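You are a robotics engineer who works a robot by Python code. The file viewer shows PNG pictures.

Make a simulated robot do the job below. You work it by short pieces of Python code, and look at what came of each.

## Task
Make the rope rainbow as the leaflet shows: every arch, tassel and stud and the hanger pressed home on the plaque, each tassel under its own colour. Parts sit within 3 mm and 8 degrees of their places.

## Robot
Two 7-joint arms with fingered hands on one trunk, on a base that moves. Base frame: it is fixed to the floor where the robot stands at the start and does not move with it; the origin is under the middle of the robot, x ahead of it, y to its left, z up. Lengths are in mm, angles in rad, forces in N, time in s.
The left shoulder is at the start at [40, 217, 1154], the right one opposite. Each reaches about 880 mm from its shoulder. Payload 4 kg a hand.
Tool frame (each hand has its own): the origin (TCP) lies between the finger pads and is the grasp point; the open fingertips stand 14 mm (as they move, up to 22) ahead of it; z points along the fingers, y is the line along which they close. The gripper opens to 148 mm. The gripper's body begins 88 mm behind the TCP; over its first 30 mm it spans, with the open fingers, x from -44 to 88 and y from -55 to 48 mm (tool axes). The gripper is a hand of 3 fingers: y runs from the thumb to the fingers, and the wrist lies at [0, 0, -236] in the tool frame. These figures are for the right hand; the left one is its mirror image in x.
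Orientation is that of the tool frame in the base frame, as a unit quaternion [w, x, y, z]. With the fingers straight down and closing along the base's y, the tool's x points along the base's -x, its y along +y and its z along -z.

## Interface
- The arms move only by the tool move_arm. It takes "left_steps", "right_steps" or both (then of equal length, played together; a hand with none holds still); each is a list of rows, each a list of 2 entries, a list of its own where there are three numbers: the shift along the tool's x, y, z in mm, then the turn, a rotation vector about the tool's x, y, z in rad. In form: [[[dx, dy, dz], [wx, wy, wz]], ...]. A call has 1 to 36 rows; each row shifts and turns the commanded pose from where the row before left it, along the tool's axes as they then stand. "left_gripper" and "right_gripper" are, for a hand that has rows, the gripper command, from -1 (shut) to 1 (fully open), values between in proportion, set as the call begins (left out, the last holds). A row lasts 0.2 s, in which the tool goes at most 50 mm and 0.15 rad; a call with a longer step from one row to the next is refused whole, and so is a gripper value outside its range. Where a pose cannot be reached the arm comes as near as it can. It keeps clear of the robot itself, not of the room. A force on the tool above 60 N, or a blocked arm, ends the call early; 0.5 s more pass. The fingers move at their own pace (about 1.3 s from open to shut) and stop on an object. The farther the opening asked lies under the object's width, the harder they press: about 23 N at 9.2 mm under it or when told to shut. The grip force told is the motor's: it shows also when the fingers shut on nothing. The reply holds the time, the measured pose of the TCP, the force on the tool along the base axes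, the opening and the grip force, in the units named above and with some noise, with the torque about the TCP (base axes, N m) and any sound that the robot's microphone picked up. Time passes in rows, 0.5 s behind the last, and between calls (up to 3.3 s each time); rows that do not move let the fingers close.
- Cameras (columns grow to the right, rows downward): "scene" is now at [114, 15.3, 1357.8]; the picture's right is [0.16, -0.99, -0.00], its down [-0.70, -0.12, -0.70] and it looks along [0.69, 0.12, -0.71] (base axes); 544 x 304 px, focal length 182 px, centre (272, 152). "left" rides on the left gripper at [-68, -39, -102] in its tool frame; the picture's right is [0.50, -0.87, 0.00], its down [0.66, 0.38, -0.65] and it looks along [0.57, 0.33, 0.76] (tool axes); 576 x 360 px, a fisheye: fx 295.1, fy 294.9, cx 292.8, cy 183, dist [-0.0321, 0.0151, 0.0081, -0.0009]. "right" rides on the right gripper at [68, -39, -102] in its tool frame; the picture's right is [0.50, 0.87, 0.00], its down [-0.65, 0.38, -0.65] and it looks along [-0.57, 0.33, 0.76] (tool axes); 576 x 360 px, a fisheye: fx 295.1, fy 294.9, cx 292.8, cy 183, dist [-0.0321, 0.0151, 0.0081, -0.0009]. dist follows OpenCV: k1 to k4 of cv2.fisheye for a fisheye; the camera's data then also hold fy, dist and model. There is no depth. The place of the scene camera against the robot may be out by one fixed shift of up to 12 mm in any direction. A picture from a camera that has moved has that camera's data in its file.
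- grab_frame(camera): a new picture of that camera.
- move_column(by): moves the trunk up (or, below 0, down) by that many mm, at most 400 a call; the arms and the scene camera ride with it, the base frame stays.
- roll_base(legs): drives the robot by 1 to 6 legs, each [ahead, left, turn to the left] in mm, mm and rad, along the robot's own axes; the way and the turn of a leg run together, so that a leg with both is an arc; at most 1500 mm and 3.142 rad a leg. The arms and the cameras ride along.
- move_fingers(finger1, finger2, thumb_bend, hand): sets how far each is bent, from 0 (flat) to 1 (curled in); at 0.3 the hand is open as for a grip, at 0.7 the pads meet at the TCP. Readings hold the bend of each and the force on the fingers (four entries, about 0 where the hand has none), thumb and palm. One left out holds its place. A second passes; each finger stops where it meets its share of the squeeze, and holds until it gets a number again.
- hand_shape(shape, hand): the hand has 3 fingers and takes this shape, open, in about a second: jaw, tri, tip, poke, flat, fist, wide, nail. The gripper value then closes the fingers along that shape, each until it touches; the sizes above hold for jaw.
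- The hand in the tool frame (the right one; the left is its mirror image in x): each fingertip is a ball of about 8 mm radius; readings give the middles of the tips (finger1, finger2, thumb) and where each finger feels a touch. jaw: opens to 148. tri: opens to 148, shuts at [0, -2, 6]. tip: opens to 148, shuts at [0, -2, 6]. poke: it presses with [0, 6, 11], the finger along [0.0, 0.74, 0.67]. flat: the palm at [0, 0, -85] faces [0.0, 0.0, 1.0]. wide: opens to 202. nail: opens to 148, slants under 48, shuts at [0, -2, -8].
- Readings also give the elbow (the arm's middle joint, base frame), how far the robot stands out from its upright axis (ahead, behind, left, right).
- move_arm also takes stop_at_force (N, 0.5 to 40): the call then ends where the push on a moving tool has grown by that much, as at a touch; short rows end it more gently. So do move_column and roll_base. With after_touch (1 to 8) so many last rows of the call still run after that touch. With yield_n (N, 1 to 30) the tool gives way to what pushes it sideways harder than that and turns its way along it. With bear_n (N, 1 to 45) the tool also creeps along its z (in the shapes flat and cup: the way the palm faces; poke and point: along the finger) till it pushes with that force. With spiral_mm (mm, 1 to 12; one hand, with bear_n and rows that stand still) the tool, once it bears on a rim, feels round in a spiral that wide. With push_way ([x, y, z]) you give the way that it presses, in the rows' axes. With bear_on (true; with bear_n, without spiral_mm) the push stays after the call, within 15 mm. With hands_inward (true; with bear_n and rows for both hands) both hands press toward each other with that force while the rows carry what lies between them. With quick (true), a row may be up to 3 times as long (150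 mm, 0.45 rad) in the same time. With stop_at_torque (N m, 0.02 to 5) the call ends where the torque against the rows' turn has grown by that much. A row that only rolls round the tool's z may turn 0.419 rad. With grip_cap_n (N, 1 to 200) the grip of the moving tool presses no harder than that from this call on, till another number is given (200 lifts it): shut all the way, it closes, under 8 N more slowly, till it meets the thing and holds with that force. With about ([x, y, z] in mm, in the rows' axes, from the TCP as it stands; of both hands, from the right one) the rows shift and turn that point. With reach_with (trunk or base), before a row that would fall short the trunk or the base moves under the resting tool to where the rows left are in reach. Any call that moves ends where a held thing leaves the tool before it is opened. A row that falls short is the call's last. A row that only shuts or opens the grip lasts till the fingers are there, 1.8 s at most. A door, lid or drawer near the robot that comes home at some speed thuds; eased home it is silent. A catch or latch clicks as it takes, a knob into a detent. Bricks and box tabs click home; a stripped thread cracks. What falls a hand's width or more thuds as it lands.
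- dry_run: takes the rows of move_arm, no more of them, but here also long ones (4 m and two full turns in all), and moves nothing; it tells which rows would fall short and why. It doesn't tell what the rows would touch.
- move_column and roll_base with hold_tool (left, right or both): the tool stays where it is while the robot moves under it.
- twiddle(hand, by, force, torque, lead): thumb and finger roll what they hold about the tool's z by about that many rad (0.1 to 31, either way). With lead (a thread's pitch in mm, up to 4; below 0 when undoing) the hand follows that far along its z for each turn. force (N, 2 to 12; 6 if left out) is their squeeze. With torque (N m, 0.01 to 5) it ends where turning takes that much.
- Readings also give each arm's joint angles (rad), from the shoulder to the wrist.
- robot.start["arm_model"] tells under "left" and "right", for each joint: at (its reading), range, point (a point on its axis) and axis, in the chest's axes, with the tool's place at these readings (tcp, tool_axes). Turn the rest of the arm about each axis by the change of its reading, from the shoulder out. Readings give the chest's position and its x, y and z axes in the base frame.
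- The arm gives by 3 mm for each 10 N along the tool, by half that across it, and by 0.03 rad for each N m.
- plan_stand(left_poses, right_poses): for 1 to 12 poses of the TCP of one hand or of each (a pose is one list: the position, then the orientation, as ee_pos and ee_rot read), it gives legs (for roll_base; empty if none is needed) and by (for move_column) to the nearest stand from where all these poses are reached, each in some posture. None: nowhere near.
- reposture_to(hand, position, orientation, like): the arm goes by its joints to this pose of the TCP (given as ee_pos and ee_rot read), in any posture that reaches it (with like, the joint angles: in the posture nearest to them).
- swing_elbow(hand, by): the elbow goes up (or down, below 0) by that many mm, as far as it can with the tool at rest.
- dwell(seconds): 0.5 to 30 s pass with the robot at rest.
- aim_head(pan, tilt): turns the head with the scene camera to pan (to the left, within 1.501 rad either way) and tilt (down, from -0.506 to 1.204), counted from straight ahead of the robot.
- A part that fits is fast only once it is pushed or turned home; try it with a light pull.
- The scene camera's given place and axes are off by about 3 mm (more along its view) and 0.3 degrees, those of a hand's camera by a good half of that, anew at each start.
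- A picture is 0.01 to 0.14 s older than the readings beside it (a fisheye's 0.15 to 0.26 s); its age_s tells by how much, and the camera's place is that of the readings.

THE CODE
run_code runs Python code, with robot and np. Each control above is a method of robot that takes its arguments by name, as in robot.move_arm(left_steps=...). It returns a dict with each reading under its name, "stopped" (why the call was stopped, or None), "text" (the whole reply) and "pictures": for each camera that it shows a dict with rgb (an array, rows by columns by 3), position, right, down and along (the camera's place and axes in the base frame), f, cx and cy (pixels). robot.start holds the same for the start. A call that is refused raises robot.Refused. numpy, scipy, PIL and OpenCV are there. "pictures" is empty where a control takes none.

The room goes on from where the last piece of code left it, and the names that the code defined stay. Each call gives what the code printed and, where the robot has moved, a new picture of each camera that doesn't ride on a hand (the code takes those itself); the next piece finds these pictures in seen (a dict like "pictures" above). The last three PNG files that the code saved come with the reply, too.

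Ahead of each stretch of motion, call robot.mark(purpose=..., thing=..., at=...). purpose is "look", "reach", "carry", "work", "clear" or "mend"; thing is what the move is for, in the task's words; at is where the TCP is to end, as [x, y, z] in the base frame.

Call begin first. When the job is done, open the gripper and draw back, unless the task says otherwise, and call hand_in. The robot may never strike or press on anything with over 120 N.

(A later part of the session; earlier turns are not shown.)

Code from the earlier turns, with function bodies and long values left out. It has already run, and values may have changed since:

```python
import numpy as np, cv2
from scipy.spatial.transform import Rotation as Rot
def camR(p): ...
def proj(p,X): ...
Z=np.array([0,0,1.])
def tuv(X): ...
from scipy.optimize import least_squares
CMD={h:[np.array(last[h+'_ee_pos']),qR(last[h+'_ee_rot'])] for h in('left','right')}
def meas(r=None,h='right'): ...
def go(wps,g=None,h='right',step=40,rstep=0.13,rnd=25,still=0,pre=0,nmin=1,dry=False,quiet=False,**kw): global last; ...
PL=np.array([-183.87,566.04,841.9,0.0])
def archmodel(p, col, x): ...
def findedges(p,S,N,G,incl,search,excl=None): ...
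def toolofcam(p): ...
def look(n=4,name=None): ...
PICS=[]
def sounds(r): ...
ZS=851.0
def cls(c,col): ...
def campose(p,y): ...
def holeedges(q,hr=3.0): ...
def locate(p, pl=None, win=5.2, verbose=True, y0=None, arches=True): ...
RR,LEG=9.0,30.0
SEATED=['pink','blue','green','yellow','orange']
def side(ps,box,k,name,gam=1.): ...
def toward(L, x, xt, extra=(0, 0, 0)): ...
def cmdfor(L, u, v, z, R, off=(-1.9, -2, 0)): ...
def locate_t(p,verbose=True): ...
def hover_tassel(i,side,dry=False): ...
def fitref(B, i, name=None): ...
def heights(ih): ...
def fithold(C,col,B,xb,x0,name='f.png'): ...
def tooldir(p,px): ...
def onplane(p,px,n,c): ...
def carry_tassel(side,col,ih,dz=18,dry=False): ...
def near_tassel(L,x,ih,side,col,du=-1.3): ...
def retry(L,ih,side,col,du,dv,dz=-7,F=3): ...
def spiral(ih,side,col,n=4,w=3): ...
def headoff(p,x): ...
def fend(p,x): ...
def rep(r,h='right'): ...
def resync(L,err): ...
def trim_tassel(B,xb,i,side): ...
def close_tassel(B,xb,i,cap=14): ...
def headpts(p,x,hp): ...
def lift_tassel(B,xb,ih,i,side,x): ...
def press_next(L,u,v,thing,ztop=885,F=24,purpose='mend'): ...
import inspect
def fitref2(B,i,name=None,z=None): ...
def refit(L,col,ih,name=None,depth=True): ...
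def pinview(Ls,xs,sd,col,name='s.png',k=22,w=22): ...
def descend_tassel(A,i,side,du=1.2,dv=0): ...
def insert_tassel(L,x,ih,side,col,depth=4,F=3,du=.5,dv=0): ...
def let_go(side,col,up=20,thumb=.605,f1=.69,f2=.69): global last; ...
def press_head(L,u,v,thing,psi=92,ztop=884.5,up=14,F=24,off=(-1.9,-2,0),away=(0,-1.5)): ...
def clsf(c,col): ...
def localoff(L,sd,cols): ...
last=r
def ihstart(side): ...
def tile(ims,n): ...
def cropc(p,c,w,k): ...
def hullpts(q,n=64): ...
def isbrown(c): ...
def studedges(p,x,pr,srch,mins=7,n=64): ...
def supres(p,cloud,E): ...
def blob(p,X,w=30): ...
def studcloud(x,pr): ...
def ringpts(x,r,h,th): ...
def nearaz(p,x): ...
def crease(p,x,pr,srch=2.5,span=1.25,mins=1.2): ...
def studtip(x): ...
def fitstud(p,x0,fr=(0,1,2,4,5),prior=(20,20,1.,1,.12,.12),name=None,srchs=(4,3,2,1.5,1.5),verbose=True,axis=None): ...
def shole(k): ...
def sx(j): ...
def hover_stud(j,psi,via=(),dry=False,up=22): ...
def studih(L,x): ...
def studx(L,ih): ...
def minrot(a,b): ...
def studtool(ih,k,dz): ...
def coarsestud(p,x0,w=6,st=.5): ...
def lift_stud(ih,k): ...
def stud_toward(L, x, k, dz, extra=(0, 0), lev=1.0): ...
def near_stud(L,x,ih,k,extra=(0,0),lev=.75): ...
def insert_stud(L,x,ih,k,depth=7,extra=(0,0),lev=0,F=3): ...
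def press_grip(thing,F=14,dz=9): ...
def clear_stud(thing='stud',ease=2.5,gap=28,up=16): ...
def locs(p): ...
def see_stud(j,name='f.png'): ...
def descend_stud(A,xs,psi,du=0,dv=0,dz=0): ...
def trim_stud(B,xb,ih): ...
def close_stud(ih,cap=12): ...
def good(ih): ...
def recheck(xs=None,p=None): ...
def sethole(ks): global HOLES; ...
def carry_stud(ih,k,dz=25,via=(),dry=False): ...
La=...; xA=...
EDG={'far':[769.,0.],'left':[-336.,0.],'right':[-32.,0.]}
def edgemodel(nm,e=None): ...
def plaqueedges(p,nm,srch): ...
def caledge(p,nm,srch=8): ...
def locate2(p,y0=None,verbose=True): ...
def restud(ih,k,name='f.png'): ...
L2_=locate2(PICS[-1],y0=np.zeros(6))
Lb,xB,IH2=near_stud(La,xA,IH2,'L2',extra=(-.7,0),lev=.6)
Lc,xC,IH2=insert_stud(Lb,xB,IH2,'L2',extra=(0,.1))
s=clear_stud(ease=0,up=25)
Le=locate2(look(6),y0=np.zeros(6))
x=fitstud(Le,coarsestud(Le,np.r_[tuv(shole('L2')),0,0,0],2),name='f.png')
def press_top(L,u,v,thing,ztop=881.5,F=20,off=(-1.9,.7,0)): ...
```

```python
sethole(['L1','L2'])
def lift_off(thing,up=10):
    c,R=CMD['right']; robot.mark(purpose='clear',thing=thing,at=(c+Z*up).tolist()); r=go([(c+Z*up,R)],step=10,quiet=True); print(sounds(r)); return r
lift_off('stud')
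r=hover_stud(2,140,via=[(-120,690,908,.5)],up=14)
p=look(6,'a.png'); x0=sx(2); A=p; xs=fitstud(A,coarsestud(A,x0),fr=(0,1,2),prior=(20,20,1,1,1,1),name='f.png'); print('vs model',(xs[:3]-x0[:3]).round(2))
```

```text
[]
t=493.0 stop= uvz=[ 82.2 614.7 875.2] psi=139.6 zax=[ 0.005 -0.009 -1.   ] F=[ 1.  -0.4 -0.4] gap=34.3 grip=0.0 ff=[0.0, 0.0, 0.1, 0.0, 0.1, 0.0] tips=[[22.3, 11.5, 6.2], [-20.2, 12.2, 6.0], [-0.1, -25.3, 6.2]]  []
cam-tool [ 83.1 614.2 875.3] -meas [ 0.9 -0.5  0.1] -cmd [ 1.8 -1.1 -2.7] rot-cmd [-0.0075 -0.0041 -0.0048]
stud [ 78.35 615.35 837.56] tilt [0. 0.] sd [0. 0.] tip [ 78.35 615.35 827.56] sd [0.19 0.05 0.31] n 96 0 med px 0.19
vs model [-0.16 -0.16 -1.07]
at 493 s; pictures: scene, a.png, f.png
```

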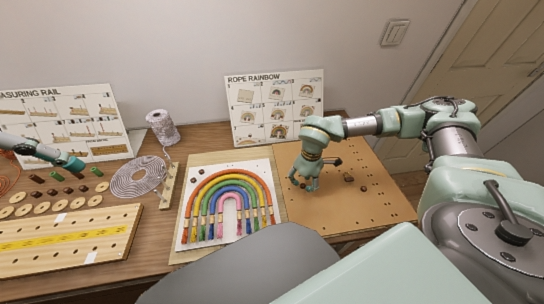

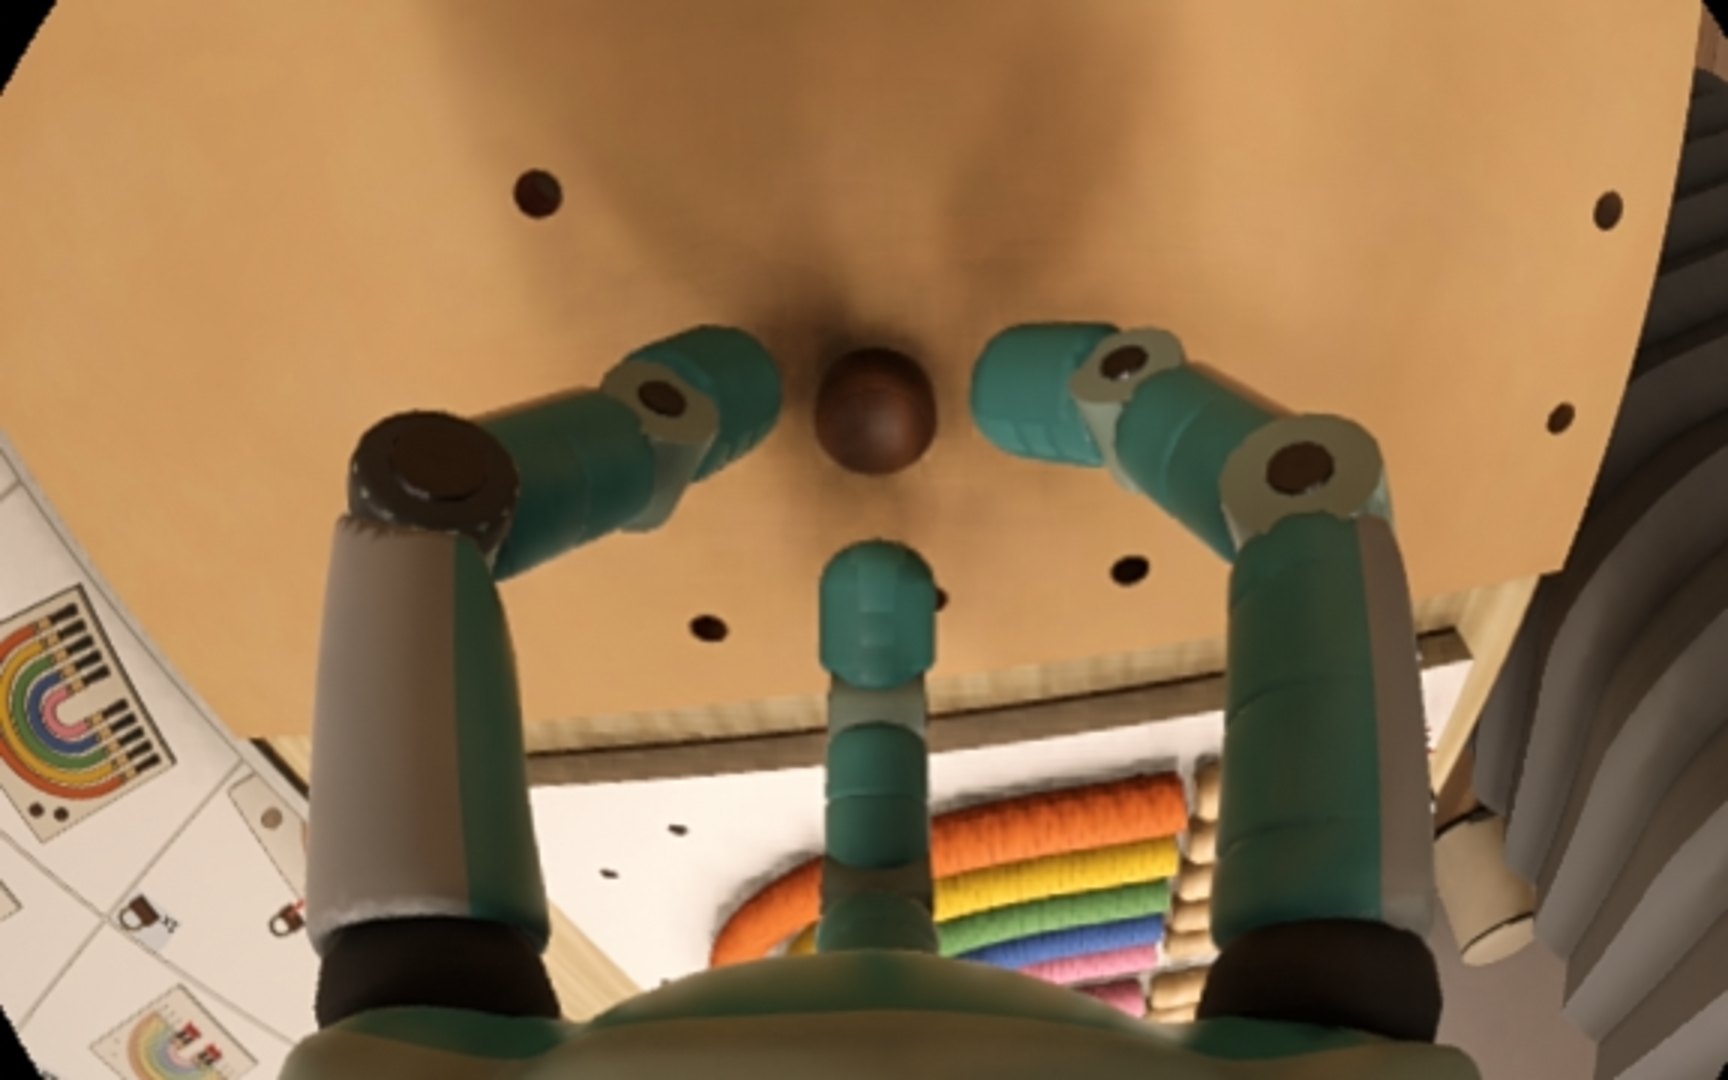

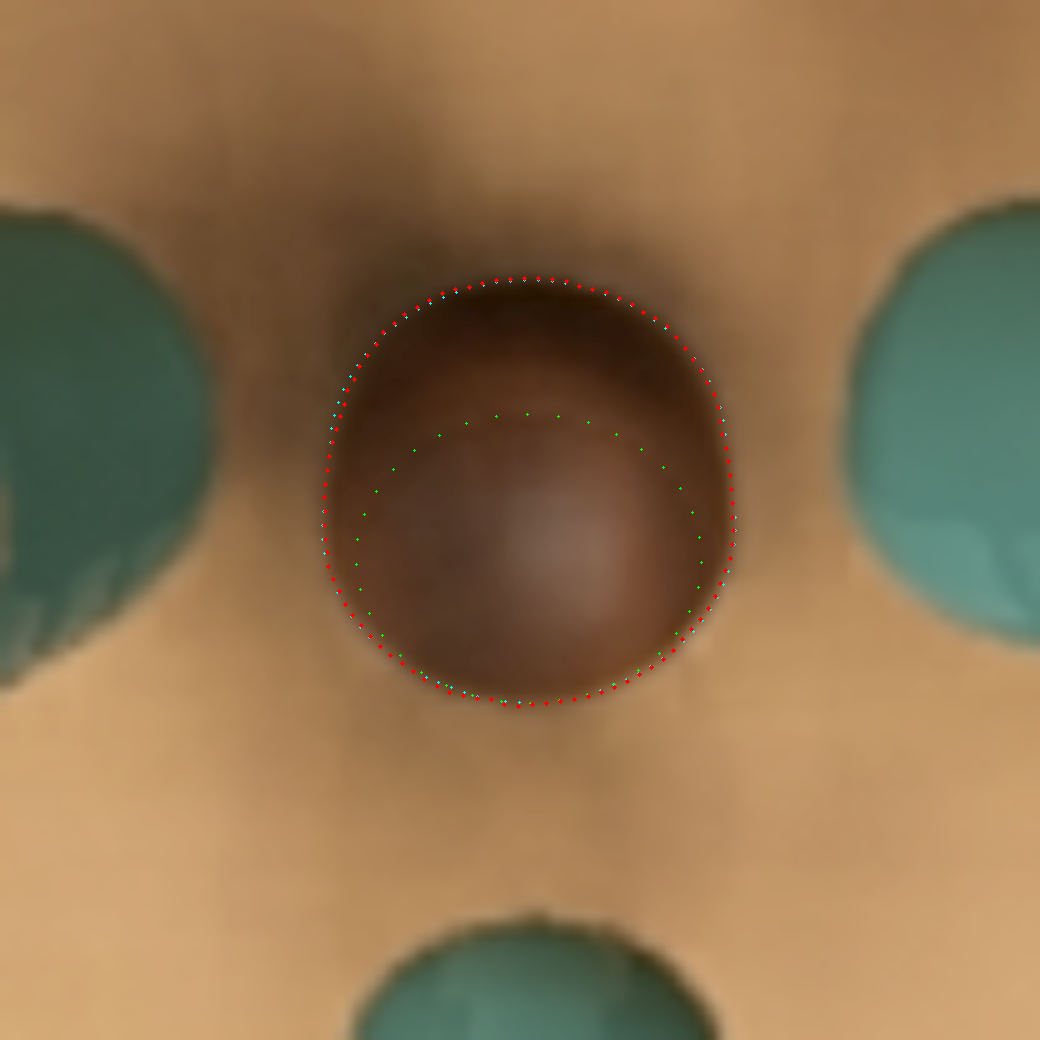

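```python
IHS=np.array([-2.3,1.7,21.0])
def good(ih): return np.linalg.norm((ih[0]-IHS)[:2])<1.6 and ih[0][2]<21.8
B,xb,ih=descend_stud(A,xs,140,du=1.5,dv=-.8,dz=-.3)
if not good(ih) and np.linalg.norm(ih[0]-IHS)<4: B,xb,ih=trim_stud(B,xb,ih)
if good(ih): close_stud(ih)
```

```text
t=494.5 stop= uvz=[ 81.3 614.5 859.1] psi=140.1 zax=[ 0.001 -0.002 -1.   ] F=[-0.4  0.2 -0.5] gap=34.3 grip=0.0 ff=[0.0, 0.0, 0.1, 0.0, 0.1, 0.1] tips=[[22.3, 11.5, 6.2], [-20.2, 12.2, 6.0], [-0.1, -25.3, 6.2]]  []
cam-tool [ 80.4 615.4 859.8] -meas [-0.9  0.9  0.7] -cmd [-0.5 -0.1 -1.2] rot-cmd [-0.0074 -0.0018 -0.0034]
stud [ 78.43 615.64 837.46] tilt [0. 0.] sd [0. 0.] tip [ 78.43 615.64 827.46] sd [0.19 0.05 0.28] n 87 0 med px 0.2
in hand [-1.69  1.04 22.32] want [-2.3  1.7 21. ]
cam-tool [ 80.6 615.3 859.9] -meas [-0.9  0.8  0.7] -cmd [-1.3 -0.2  0.2] rot-cmd [-0.0074 -0.0019 -0.0035]
stud [ 77.73 615.77 838.44] tilt [0. 0.] sd [0. 0.] tip [ 77.73 615.77 828.44] sd [0.18 0.05 0.27] n 80 0 med px 0.17
in hand [-2.39  1.46 21.43] want [-2.3  1.7 21. ]
t=497.1 stop= uvz=[ 81.6 614.5 858.9] psi=140.1 zax=[-0.001  0.002 -1.   ] F=[-0.1  0.3  0.5] gap=17.7 grip=11.4 ff=[10.7, 10.7, 0.0, 0.0, 10.7, 0.0] tips=[[14.6, 7.6, 5.1], [-12.5, 9.0, 5.1], [-0.7, -15.6, 4.8]]  []
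[[10.3, 6.1, 6.4], [-8.2, 4.6, 5.7], [0.0, -9.9, 7.1]] [0.65, 0.66, 0.65]
at 497 s; pictures: scene, f.png
```

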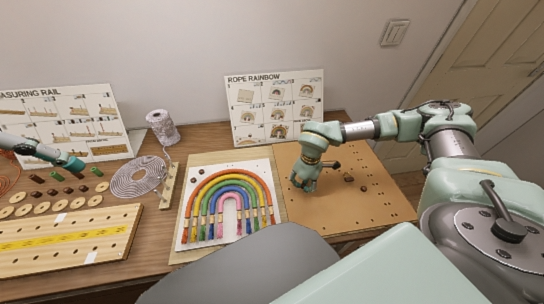

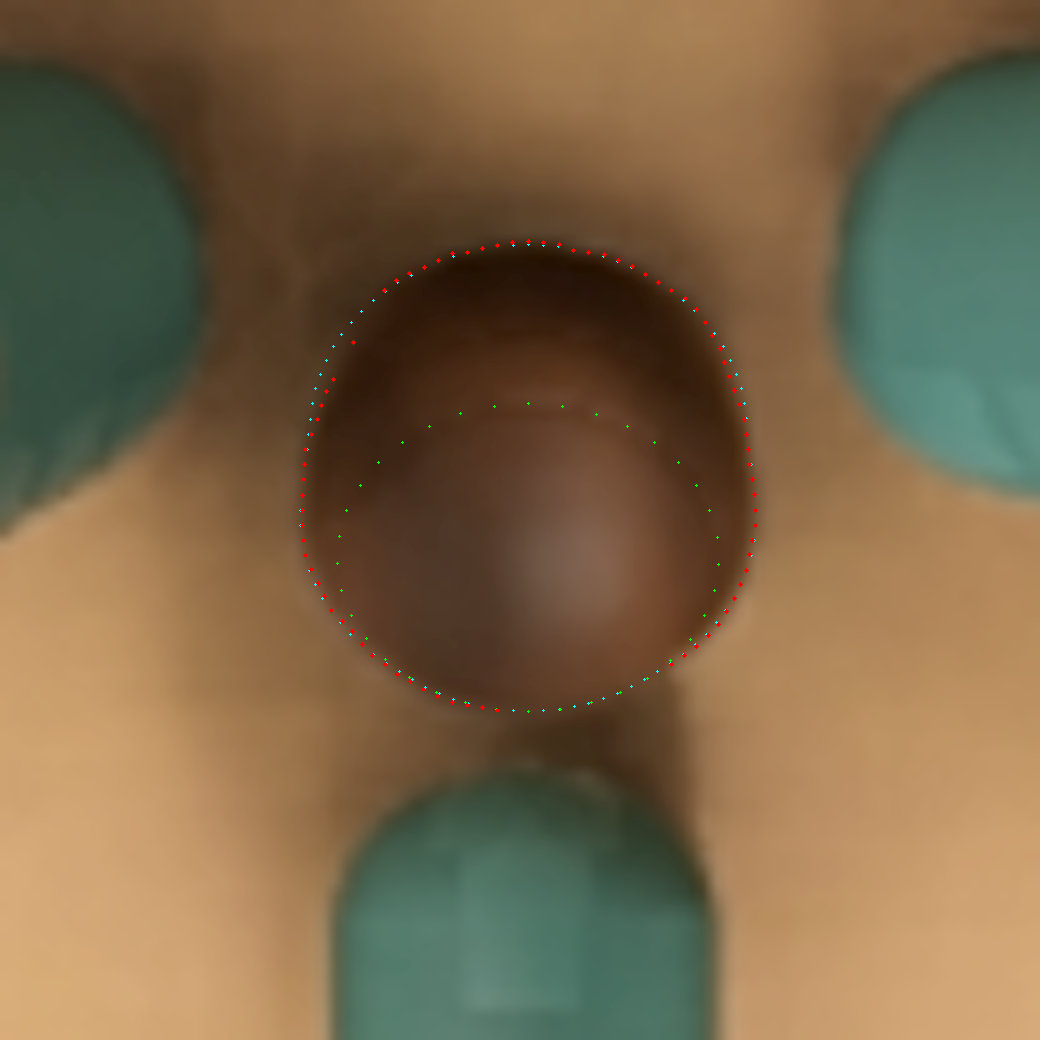

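```python
IH=(np.array([-2.3,1.7,20.9]),np.array([0,0,-1.]))
carry_stud(IH,'R1',dry=True)
r=lift_stud(IH,'R1')
if not r['stopped'] and r['right_finger_gap']>15:
    La,xA,IH2=carry_stud(IH,'R1'); L2_=locate2(PICS[-1],y0=np.zeros(6)); print(tuv(L2_['position']-La['position']).round(2))
```

```text
6 every row is in reach
right fingertips at the last pose, as now bent (base frame): [[640.0, 246.0, 881.0], [649.0, 273.0, 881.0], [667.0, 253.0, 881.0]]
t=498.3 stop= uvz=[ 82.8 613.8 871.7] psi=140.1 zax=[ 0.  0. -1.] F=[-0.5  0.2  0.5] gap=18.0 grip=11.7 ff=[10.1, 10.8, 0.0, 0.0, 10.2, 0.1] tips=[[14.6, 7.6, 5.1], [-12.5, 9.0, 5.1], [-0.7, -15.6, 4.8]]  []
[[9.9, 5.7, 7.4], [-7.9, 5.1, 6.4], [-0.3, -10.4, 7.4]]
t=500.5 stop= uvz=[-48.9 700.9 884.8] psi=143.4 zax=[ 0.003 -0.01  -1.   ] F=[ 0.6 -0.1 -0.1] gap=18.0 grip=12.1 ff=[9.6, 10.4, 0.0, 0.0, 9.7, 0.0] tips=[[14.0, 8.7, 5.5], [-12.8, 7.2, 5.1], [-0.7, -15.6, 4.8]]  []
cam-tool [-49.2 702.2 883.6] -meas [-0.3  1.3 -1.2] -cmd [-2.1  1.1 -4.2] rot-cmd [-0.0075 -0.0019 -0.0028]
locate holes 3 arch pts [15, 110, 204, 242, 202] shift [1.68 0.52 0.11] rot [-0.0015  0.0023  0.0021] sd [0.34 0.21 0.37] med px 0.11
stud [-49.51 701.66 863.03] tilt [-0.7  2.3] sd [1.1 0.5] tip [-49.91 701.54 853.04] sd [0.23 0.29 0.23] n 41 9 med px 0.09
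in hand [-1.11  1.49 20.84] [ 1.7 -1.5] off [-0.04  0.5  11.14]
locate2 holes 3 arch [17, 111, 203, 245, 204] edges [18] shift [1.67 0.55 0.37] rot [-0.0013  0.0014  0.0023] sd [0.32 0.2  0.24]
[-0.01  0.03  0.26]
at 501 s; pictures: scene, a.png, f.png
```

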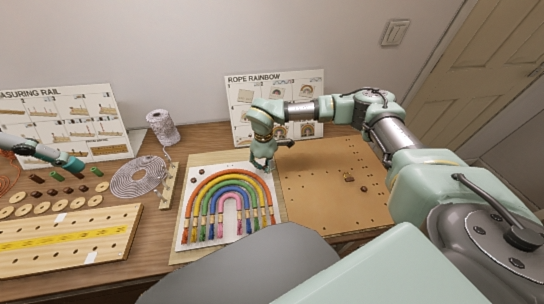

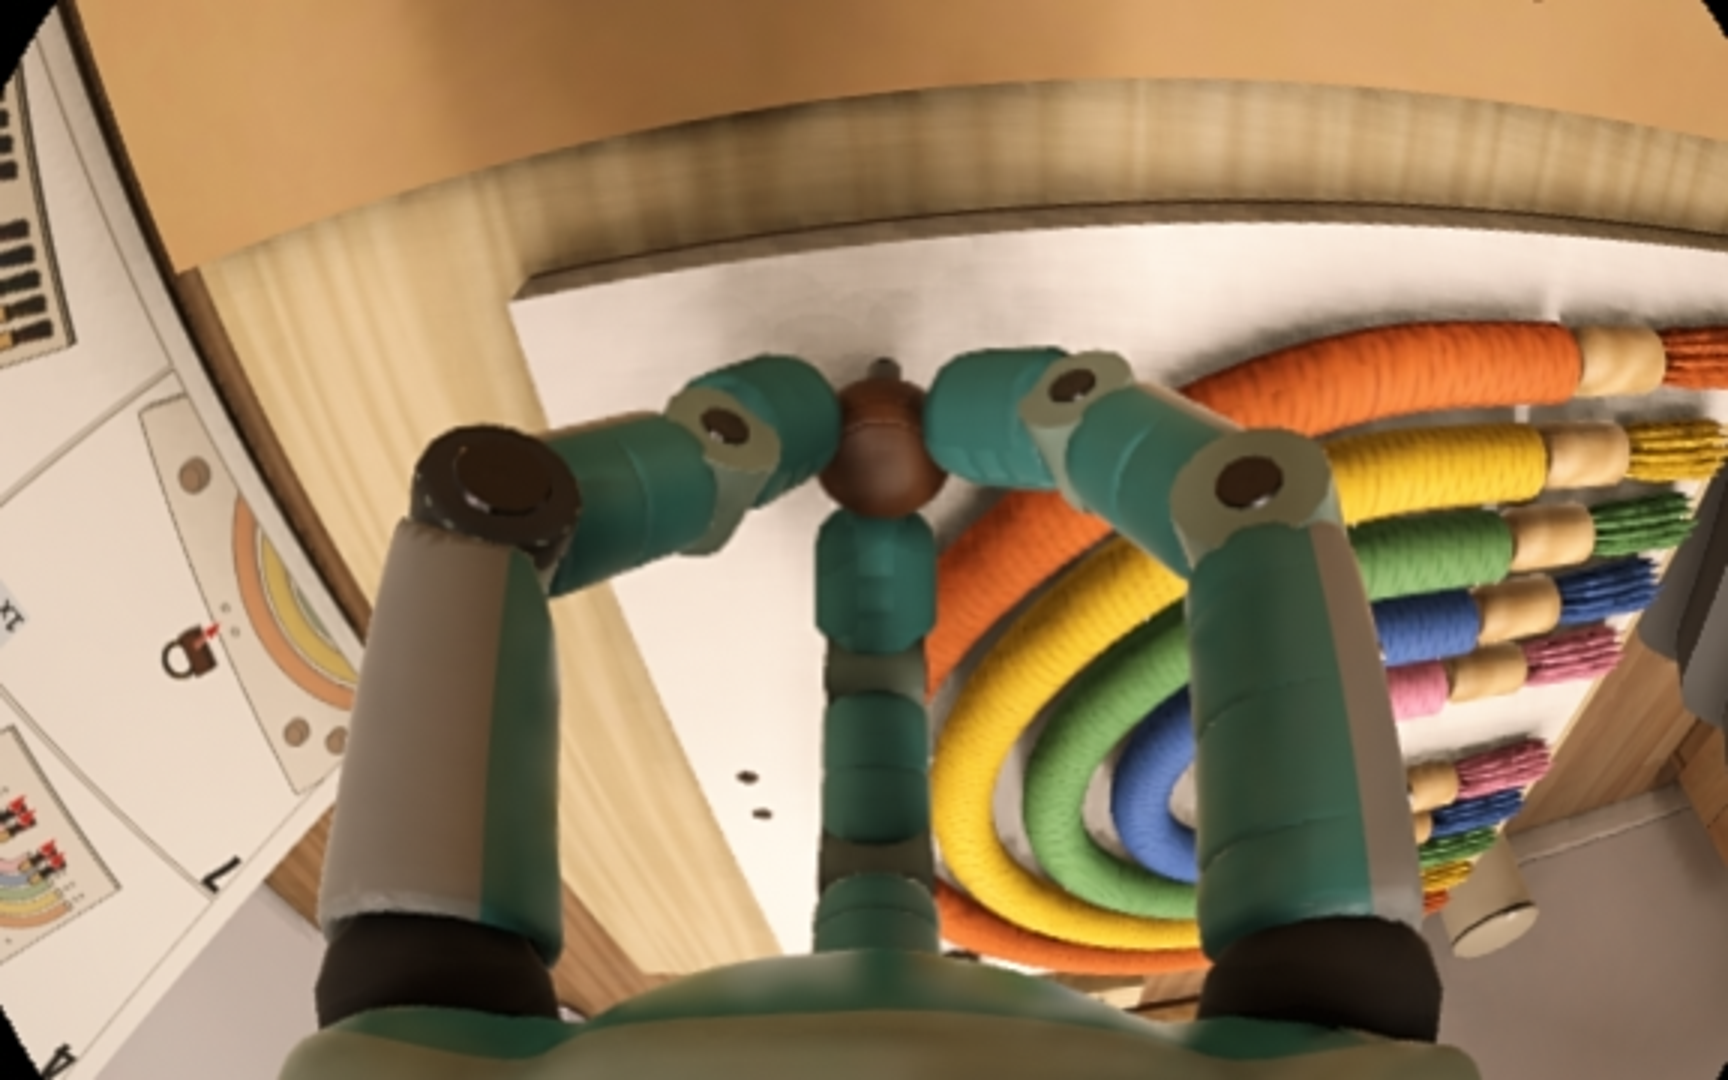

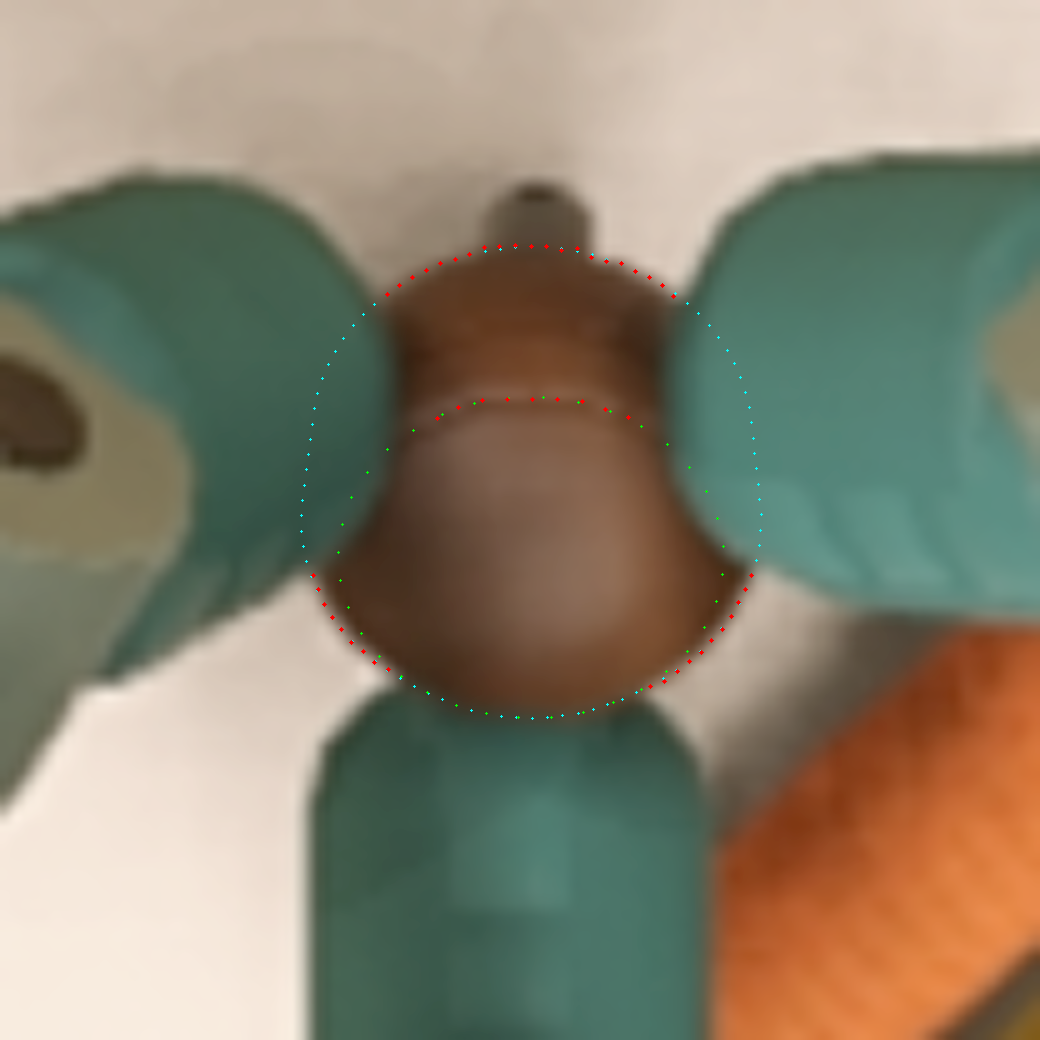

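```python
Q=caledge(L2_,'right',4); print(len(Q),np.median(Q[:,0]).round(2),np.polyfit(Q[:,1]-700,Q[:,0],1).round(4))
c_=np.polyfit(Q[:,1]-700,Q[:,0],1); EDG['right']=[c_[1],c_[0]]
exec(inspect.getsource(locate2).replace("('far','left')","('far','left','right')"))
Lb,xB,IH2=near_stud(La,xA,IH2,'R1',extra=(-1.3,.4),lev=.7)
o=tuv(studtip(xB)-shole('R1'))
if not last['stopped'] and np.linalg.norm(o[:2])<3.2 and o[2]>.8:
    Lc,xC,IH2=insert_stud(Lb,xB,IH2,'R1')
    if not last['stopped'] and tuv(studtip(xC)-shole('R1'))[2]<-5: r=press_grip('stud')
```

```text
55 -24.08 [ -0.0023 -24.1081]
t=501.7 stop= uvz=[-50.4 700.7 878.9] psi=143.4 zax=[ 0.027  0.    -1.   ] F=[ 0.5 -1.1 -0.2] gap=17.7 grip=11.5 ff=[9.5, 9.8, 0.1, 0.0, 10.0, 0.0] tips=[[16.2, 7.6, 4.9], [-13.1, 6.9, 6.6], [-0.7, -15.6, 4.8]]  []
cam-tool [-48.7 701.6 876.7] -meas [ 1.7  1.  -2.2] -cmd [ 0.4  1.  -2.6] rot-cmd [-0.0061  0.0001 -0.0037]
locate2 holes 2 arch [16, 102, 203, 261, 161] edges [21, 55] shift [-0.07  1.53  1.03] rot [-0.0011 -0.0001  0.0038] sd [0.34 0.13 0.22]
stud [-49.54 702.29 856.81] tilt [-0.2  0.2] sd [0.6 0.5] tip [-49.58 702.26 846.81] sd [0.17 0.17 0.14] n 38 9 med px 0.15
in hand [-0.78  1.2  20.87] [ 1.3 -1.3] off [0.29 1.22 4.91]
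t=504.4 stop= uvz=[-49.1 699.7 866. ] psi=143.4 zax=[ 0.027  0.    -1.   ] F=[-1.2  0.4  0.9] gap=17.7 grip=11.6 ff=[8.7, 10.7, 0.0, 0.0, 9.7, 0.0] tips=[[13.6, 8.8, 5.7], [-13.1, 6.9, 6.6], [-0.7, -15.6, 4.8]]  []
cam-tool [-49.9 699.  864.8] -meas [-0.8 -0.7 -1.2] -cmd [-0.5 -0.5 -2.6] rot-cmd [-0.0067 -0.0003 -0.002 ]
locate2 holes 3 arch [17, 89, 193, 222, 129] edges [23, 53] shift [1.03 2.36 1.48] rot [-0.0009  0.0013  0.0019] sd [0.32 0.12 0.22]
stud [-50.12 700.6  845.27] tilt [-0.5  0.1] sd [0.7 0.4] tip [-50.13 700.51 835.27] sd [0.23 0.21 0.3 ] n 37 9 med px 0.21
in hand [-1.03  1.43 21.03] [ 1.  -1.4] off [-0.26 -0.53 -6.63]
t=505.6 stop= uvz=[-49.2 698.2 861.8] psi=143.4 zax=[ 0.026  0.004 -1.   ] F=[-0.4  0.7  8.6] gap=18.1 grip=11.6 ff=[11.5, 12.9, 0.1, 0.0, 12.5, 0.0] tips=[[13.8, 8.2, 5.3], [-14.1, 7.0, 6.2], [-0.7, -15.6, 4.8]] SOUND ['heard: snap'] []
at 506 s; pictures: scene, f.png
```

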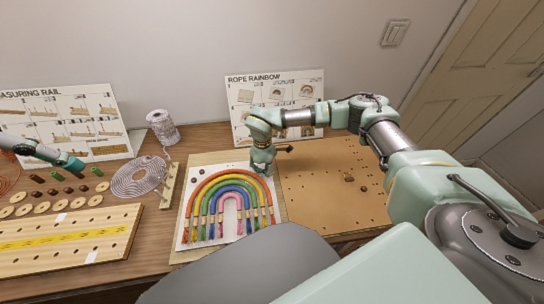

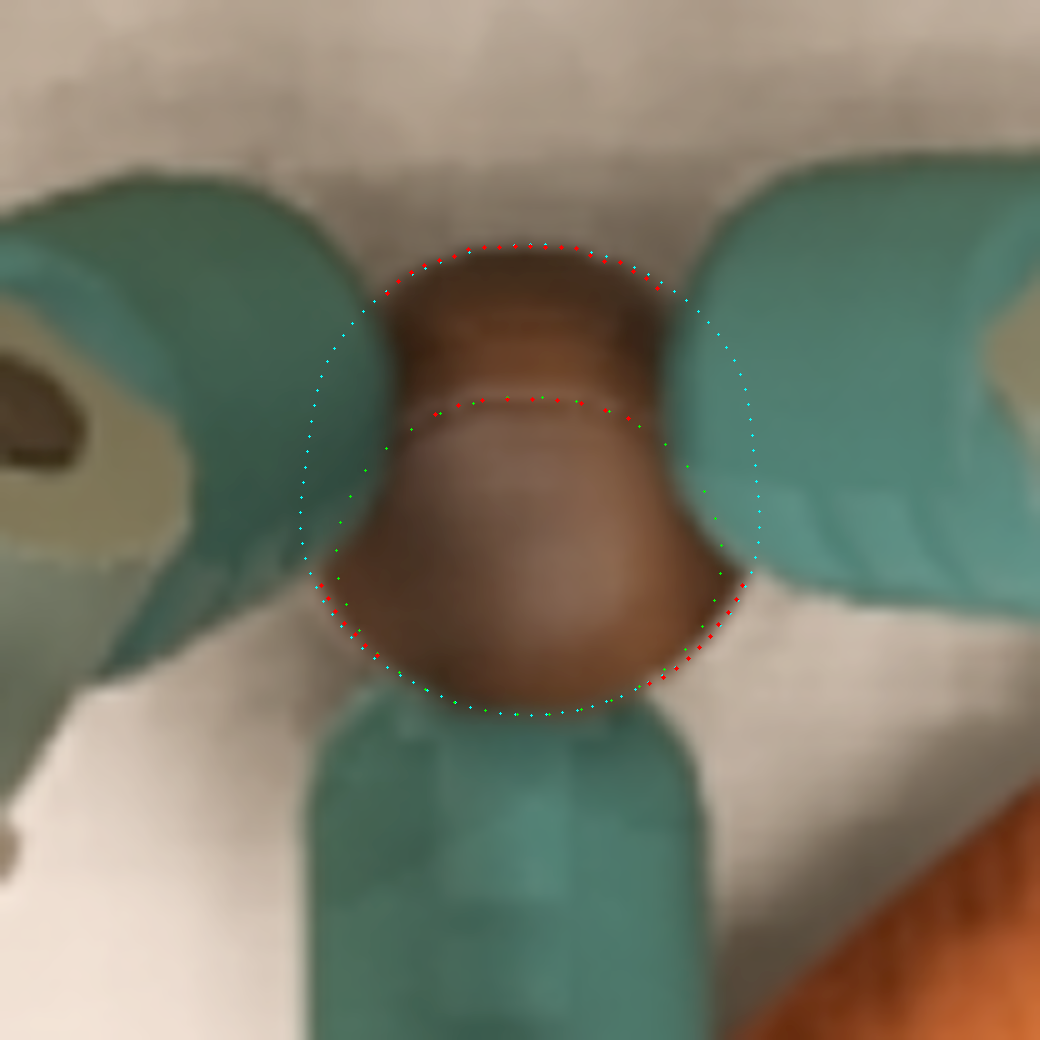

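```python
s=clear_stud(ease=0,up=24); sethole(['L1','L2','R1'])
Le=locate2(look(6),y0=np.zeros(6)); x=fitstud(Le,coarsestud(Le,np.r_[tuv(shole('R1')),0,0,0],2)); print(s,(x[:3]-tuv(shole('R1'))).round(2))
if not s:
    r=hover_stud(3,150,via=[(120,650,905,.5)],up=14)
    A=locate_t(look(6,'a.png')); x0=sx(3); xs=fitstud(A,coarsestud(A,x0),fr=(0,1,2),prior=(20,20,1,1,1,1),name='f.png'); print('vs model',(xs[:3]-x0[:3]).round(2))
```

```text
t=509.1 stop= uvz=[-47.6 698.  880.8] psi=143.4 zax=[ 0.026  0.004 -1.   ] F=[ 0.3  0.2 -0.5] gap=29.1 grip=0.0 ff=[0.0, 0.1, 0.0, 0.0, 0.0, 0.1] tips=[[17.4, 9.8, 6.5], [-19.4, 11.4, 5.9], [-1.0, -21.3, 5.4]]  []
cam-tool [-47.3 698.6 881.7] -meas [0.4 0.6 0.9] -cmd [ 2.2 -0.8 -0.7] rot-cmd [-0.0041  0.0007 -0.0036]
locate2 holes 3 arch [18, 114, 212, 242, 162] edges [20, 55] shift [ 0.11  1.78 -1.02] rot [-0.0001  0.002   0.0036] sd [0.31 0.14 0.23]
stud [-51.4  701.3  840.19] tilt [0.2 1.5] sd [0.8 0.6] tip [-51.66 701.33 830.19] sd [0.31 0.22 0.37] n 96 13 med px 0.21
[] [-1.53  0.26 -1.71]
t=512.6 stop= uvz=[298.9 565.7 877.2] psi=149.9 zax=[ 0.006 -0.004 -1.   ] F=[ 1.3  0.  -0.1] gap=34.8 grip=0.1 ff=[0.0, 0.0, 0.0, 0.0, 0.1, 0.1] tips=[[20.9, 12.0, 6.0], [-21.8, 12.7, 6.5], [-0.7, -25.6, 5.8]]  []
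cam-tool [296.8 567.  877.4] -meas [-2.1  1.3  0.2] -cmd [-1.1 -1.2 -1.2] rot-cmd [-0.0042 -0.0011 -0.0008]
tray holes 17 shift [ 2.03 -1.07  0.35] sd [0.13 0.09 0.06] rms px 0.14
stud [294.54 567.88 837.64] tilt [0. 0.] sd [0. 0.] tip [294.54 567.88 827.64] sd [0.3  0.04 0.43] n 70 0 med px 0.1
vs model [-0.53  0.03 -0.99]
at 513 s; pictures: scene, a.png, f.png
```

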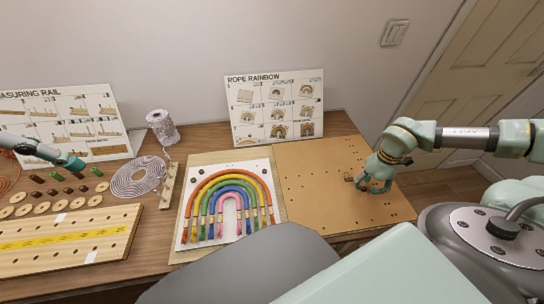

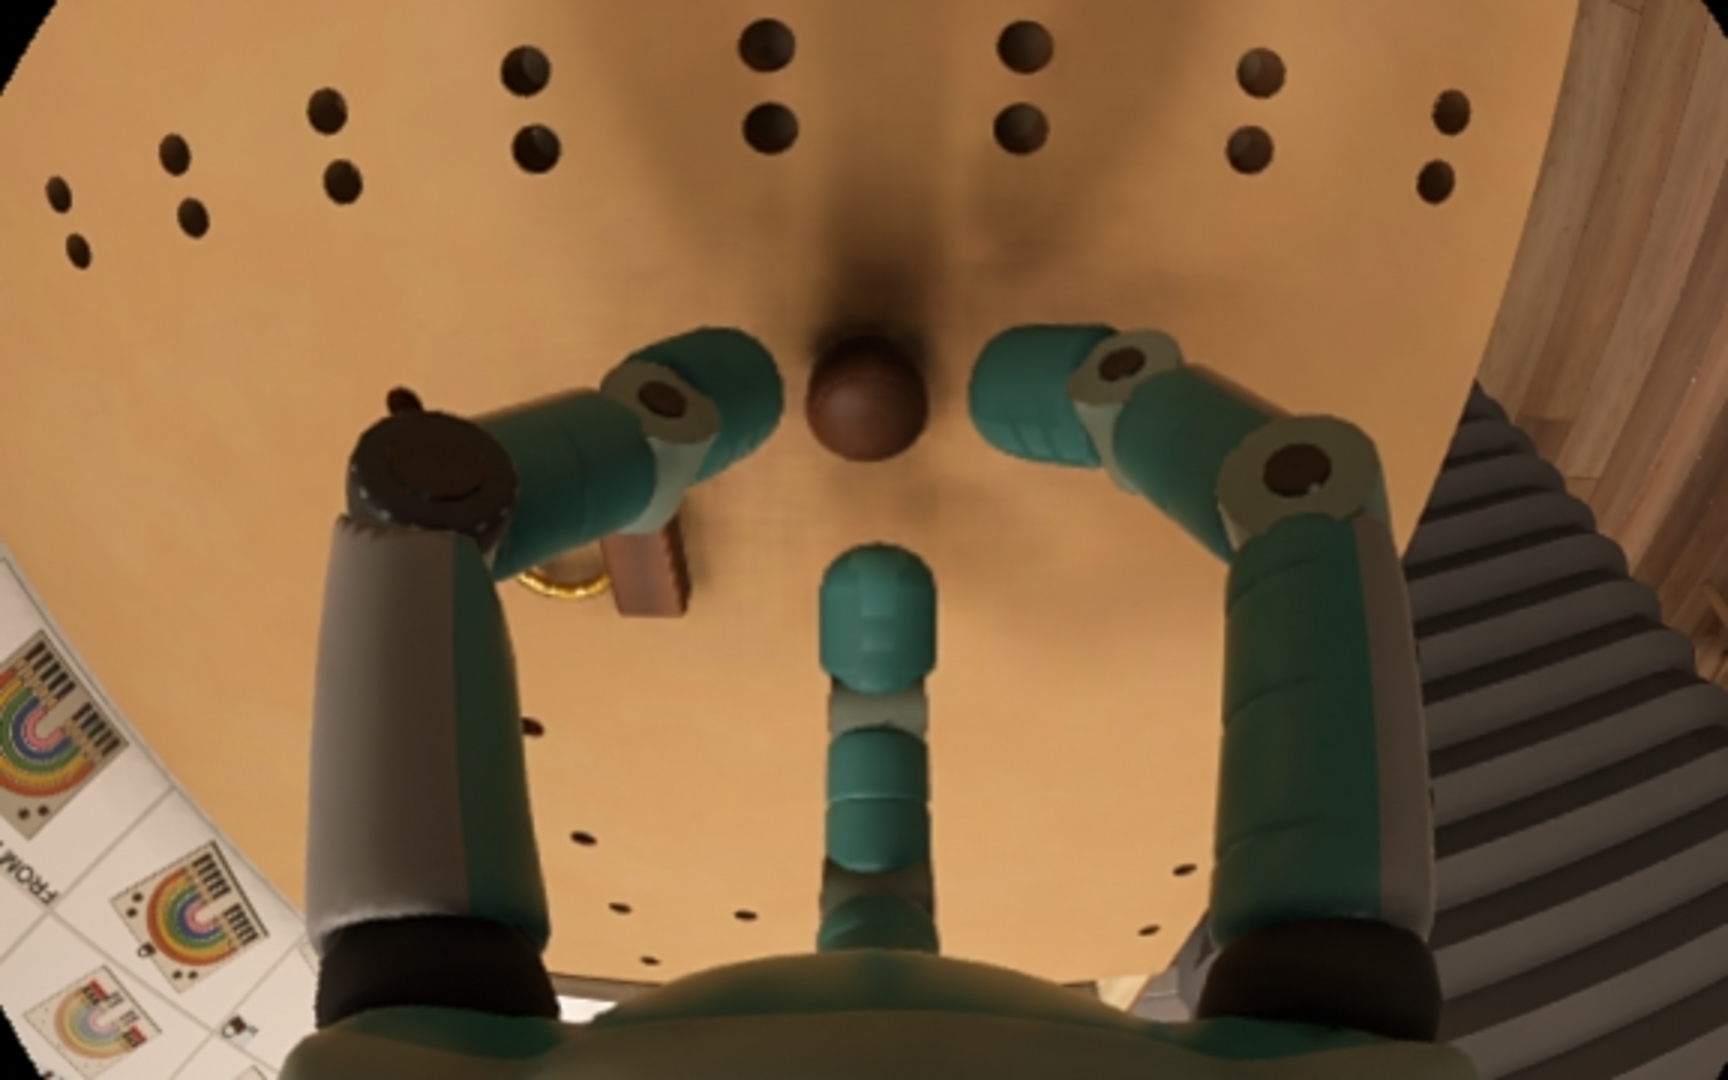

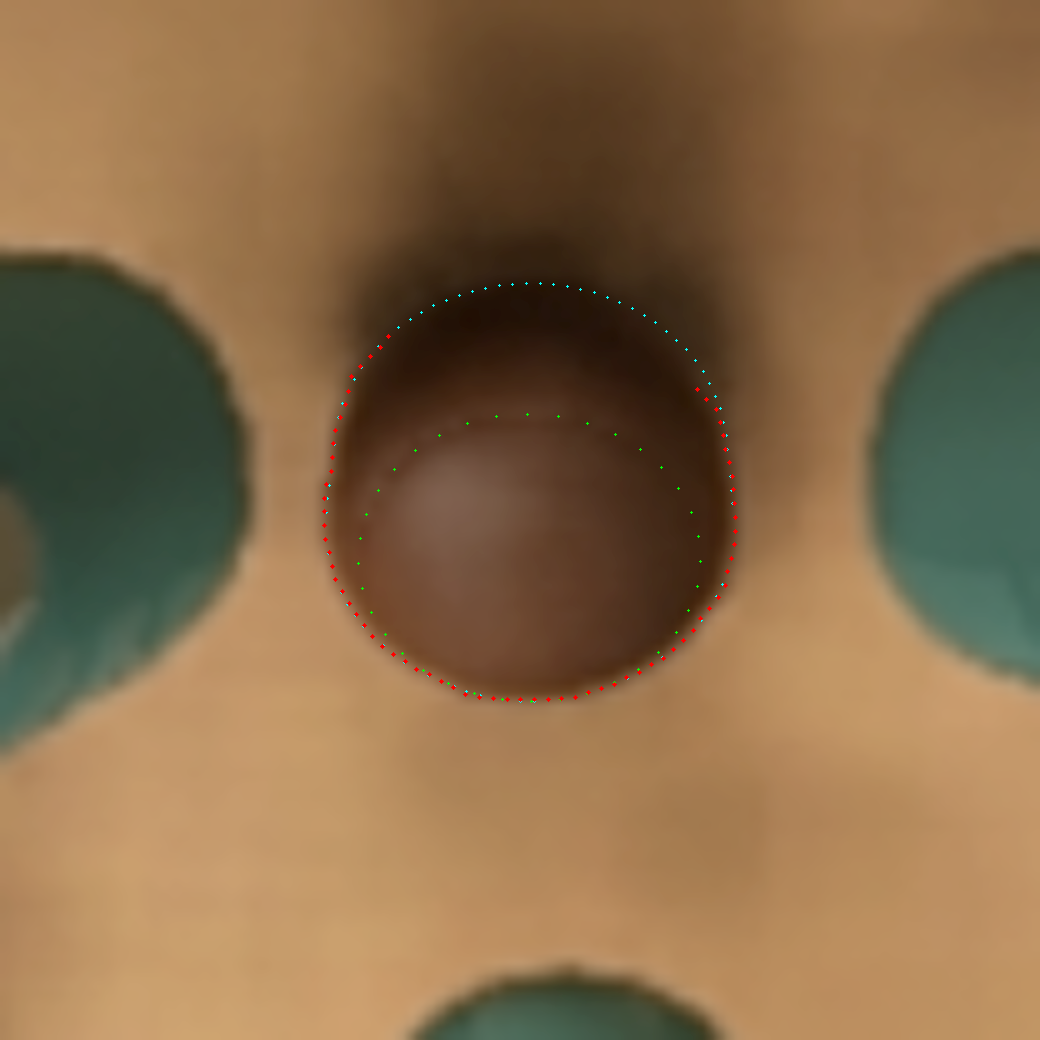

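```python
IHS=np.array([-2.3,1.7,21.2])
def good(ih): return np.linalg.norm((ih[0]-IHS)[:2])<1.6 and ih[0][2]<22.0
B,xb,ih=descend_stud(A,xs,150,du=.3,dv=0,dz=-.4)
if not good(ih) and np.linalg.norm(ih[0]-IHS)<4: B,xb,ih=trim_stud(B,xb,ih)
if good(ih): close_stud(ih)
```

```text
t=514.1 stop= uvz=[296.8 570.5 859.1] psi=149.9 zax=[ 0.004 -0.005 -1.   ] F=[ 0.2 -0.5 -0.2] gap=34.8 grip=0.1 ff=[0.0, 0.0, 0.0, 0.0, 0.0, 0.0] tips=[[20.9, 12.0, 6.0], [-21.8, 12.7, 6.5], [-0.7, -25.6, 5.8]]  []
cam-tool [297.7 569.6 859.2] -meas [ 0.9 -0.9  0.1] -cmd [ 0.8 -0.8  0.1] rot-cmd [-0.0096 -0.0004 -0.0054]
stud [295.76 568.98 838.07] tilt [0. 0.] sd [0. 0.] tip [295.76 568.98 828.07] sd [0.17 0.03 0.25] n 76 0 med px 0.11
in hand [-1.46  1.39 21.16] want [-2.3  1.7 21.2]
t=516.1 stop= uvz=[296.7 570.5 859.3] psi=149.9 zax=[ 0.006 -0.004 -1.   ] F=[-0.3  0.4  0.9] gap=20.6 grip=11.9 ff=[8.9, 9.2, 0.1, 0.0, 8.5, 0.0] tips=[[13.0, 7.0, 5.2], [-14.7, 8.2, 5.4], [0.1, -17.1, 5.8]]  []
[[7.7, 5.4, 4.7], [-11.7, 5.5, 7.4], [-1.1, -10.7, 7.6]] [0.67, 0.65, 0.64]
at 516 s; pictures: scene, f.png
```

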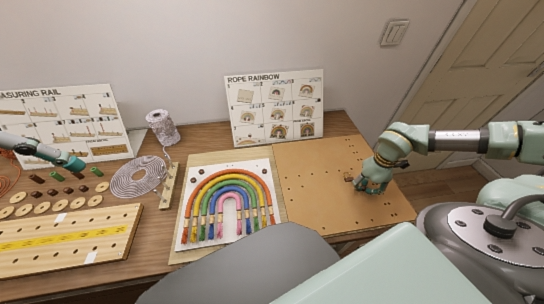

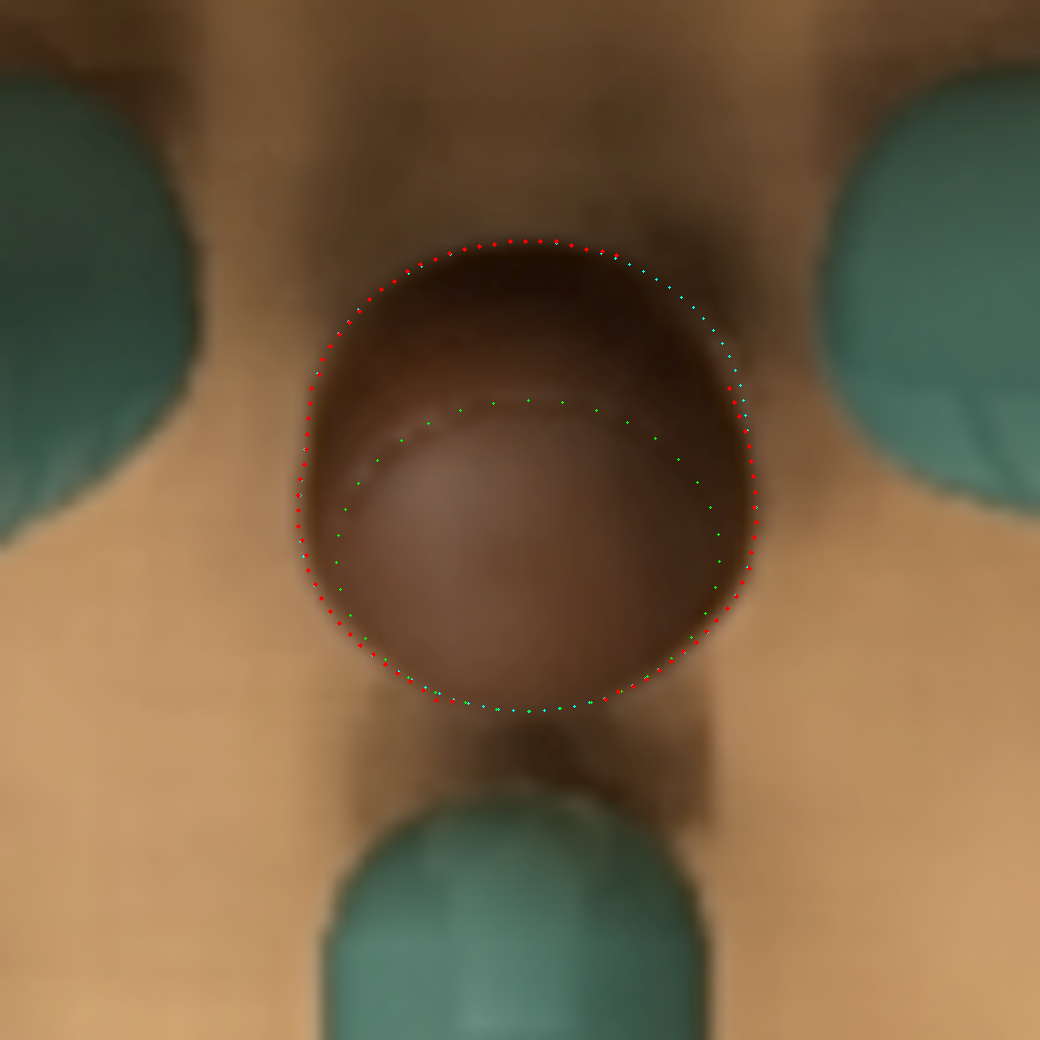

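```python
IH=(np.array([-2.3,1.7,20.6]),np.array([0,0,-1.]))
r=lift_stud(IH,'R2')
if not r['stopped'] and r['right_finger_gap']>15:
    La,xA,IH2=carry_stud(IH,'R2',dz=27,via=[(120,665,915,.5)]); L2_=locate2(PICS[-1],y0=np.zeros(6)); print(tuv(L2_['position']-La['position']).round(2))
```

```text
t=517.5 stop= uvz=[298.2 568.7 874.5] psi=149.9 zax=[ 0.006 -0.004 -1.   ] F=[ 0.4 -0.  -0.5] gap=20.6 grip=11.5 ff=[8.7, 8.9, 0.0, 0.1, 8.3, 0.1] tips=[[13.0, 7.0, 5.2], [-14.7, 8.2, 5.4], [0.1, -17.1, 5.8]]  []
[[8.4, 5.3, 5.1], [-11.5, 4.5, 7.3], [-1.4, -11.2, 7.6]]
t=519.5 stop=stopped in row 8 (right hand): the held thing left the tool; the comma uvz=[141.3 650.8 913.3] psi=136.7 zax=[ 0.001 -0.01  -1.   ] F=[0.6 0.4 0.1] gap=5.0 grip=0.0 ff=[0.0, 0.1, 0.0, 0.0, 0.0, 0.0] tips=[[8.2, 5.0, 5.7], [-10.2, 5.2, 5.1], [0.7, -10.0, 5.6]]  ['stopped in row 8 (right hand): the held thing left the tool; the commanded pose is now the measured one']
cam-tool [140.1 653.9 911.7] -meas [-1.1  3.1 -1.6] -cmd [-1.1  3.1 -1.6] rot-cmd [-0.0013 -0.0003  0.    ]
locate holes 1 arch pts [30, 91, 93, 53, 87] shift [ 1.63 -0.56  1.57] rot [ 0.0001  0.0008 -0.    ] sd [0.72 1.36 1.05] med px 0.08
numpy/_core/fromnumeric.py:3860: RuntimeWarning: Mean of empty slice.
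  return _methods._mean(a, axis=axis, dtype=dtype,
numpy/_core/_methods.py:144: RuntimeWarning: invalid value encountered in scalar divide
  ret = ret.dtype.type(ret / rcount)
stud [138.84 652.96 892.75] tilt [-0.7 -0. ] sd [2.3 2.3] tip [138.85 652.85 882.75] sd [20.01 20.01  0.3 ] n 0 0 med px nan
in hand [-1.96  2.06 20.61] [-0.  0.] off [214.72 -83.19  40.85]
locate2 holes 1 arch [32, 90, 92, 52, 87] edges [] shift [ 1.36 -0.58  1.4 ] rot [ 0.0001  0.0008 -0.0001] sd [0.72 1.4  1.06]
[-0.28 -0.02 -0.17]
at 520 s; pictures: scene, a.png, f.png
```

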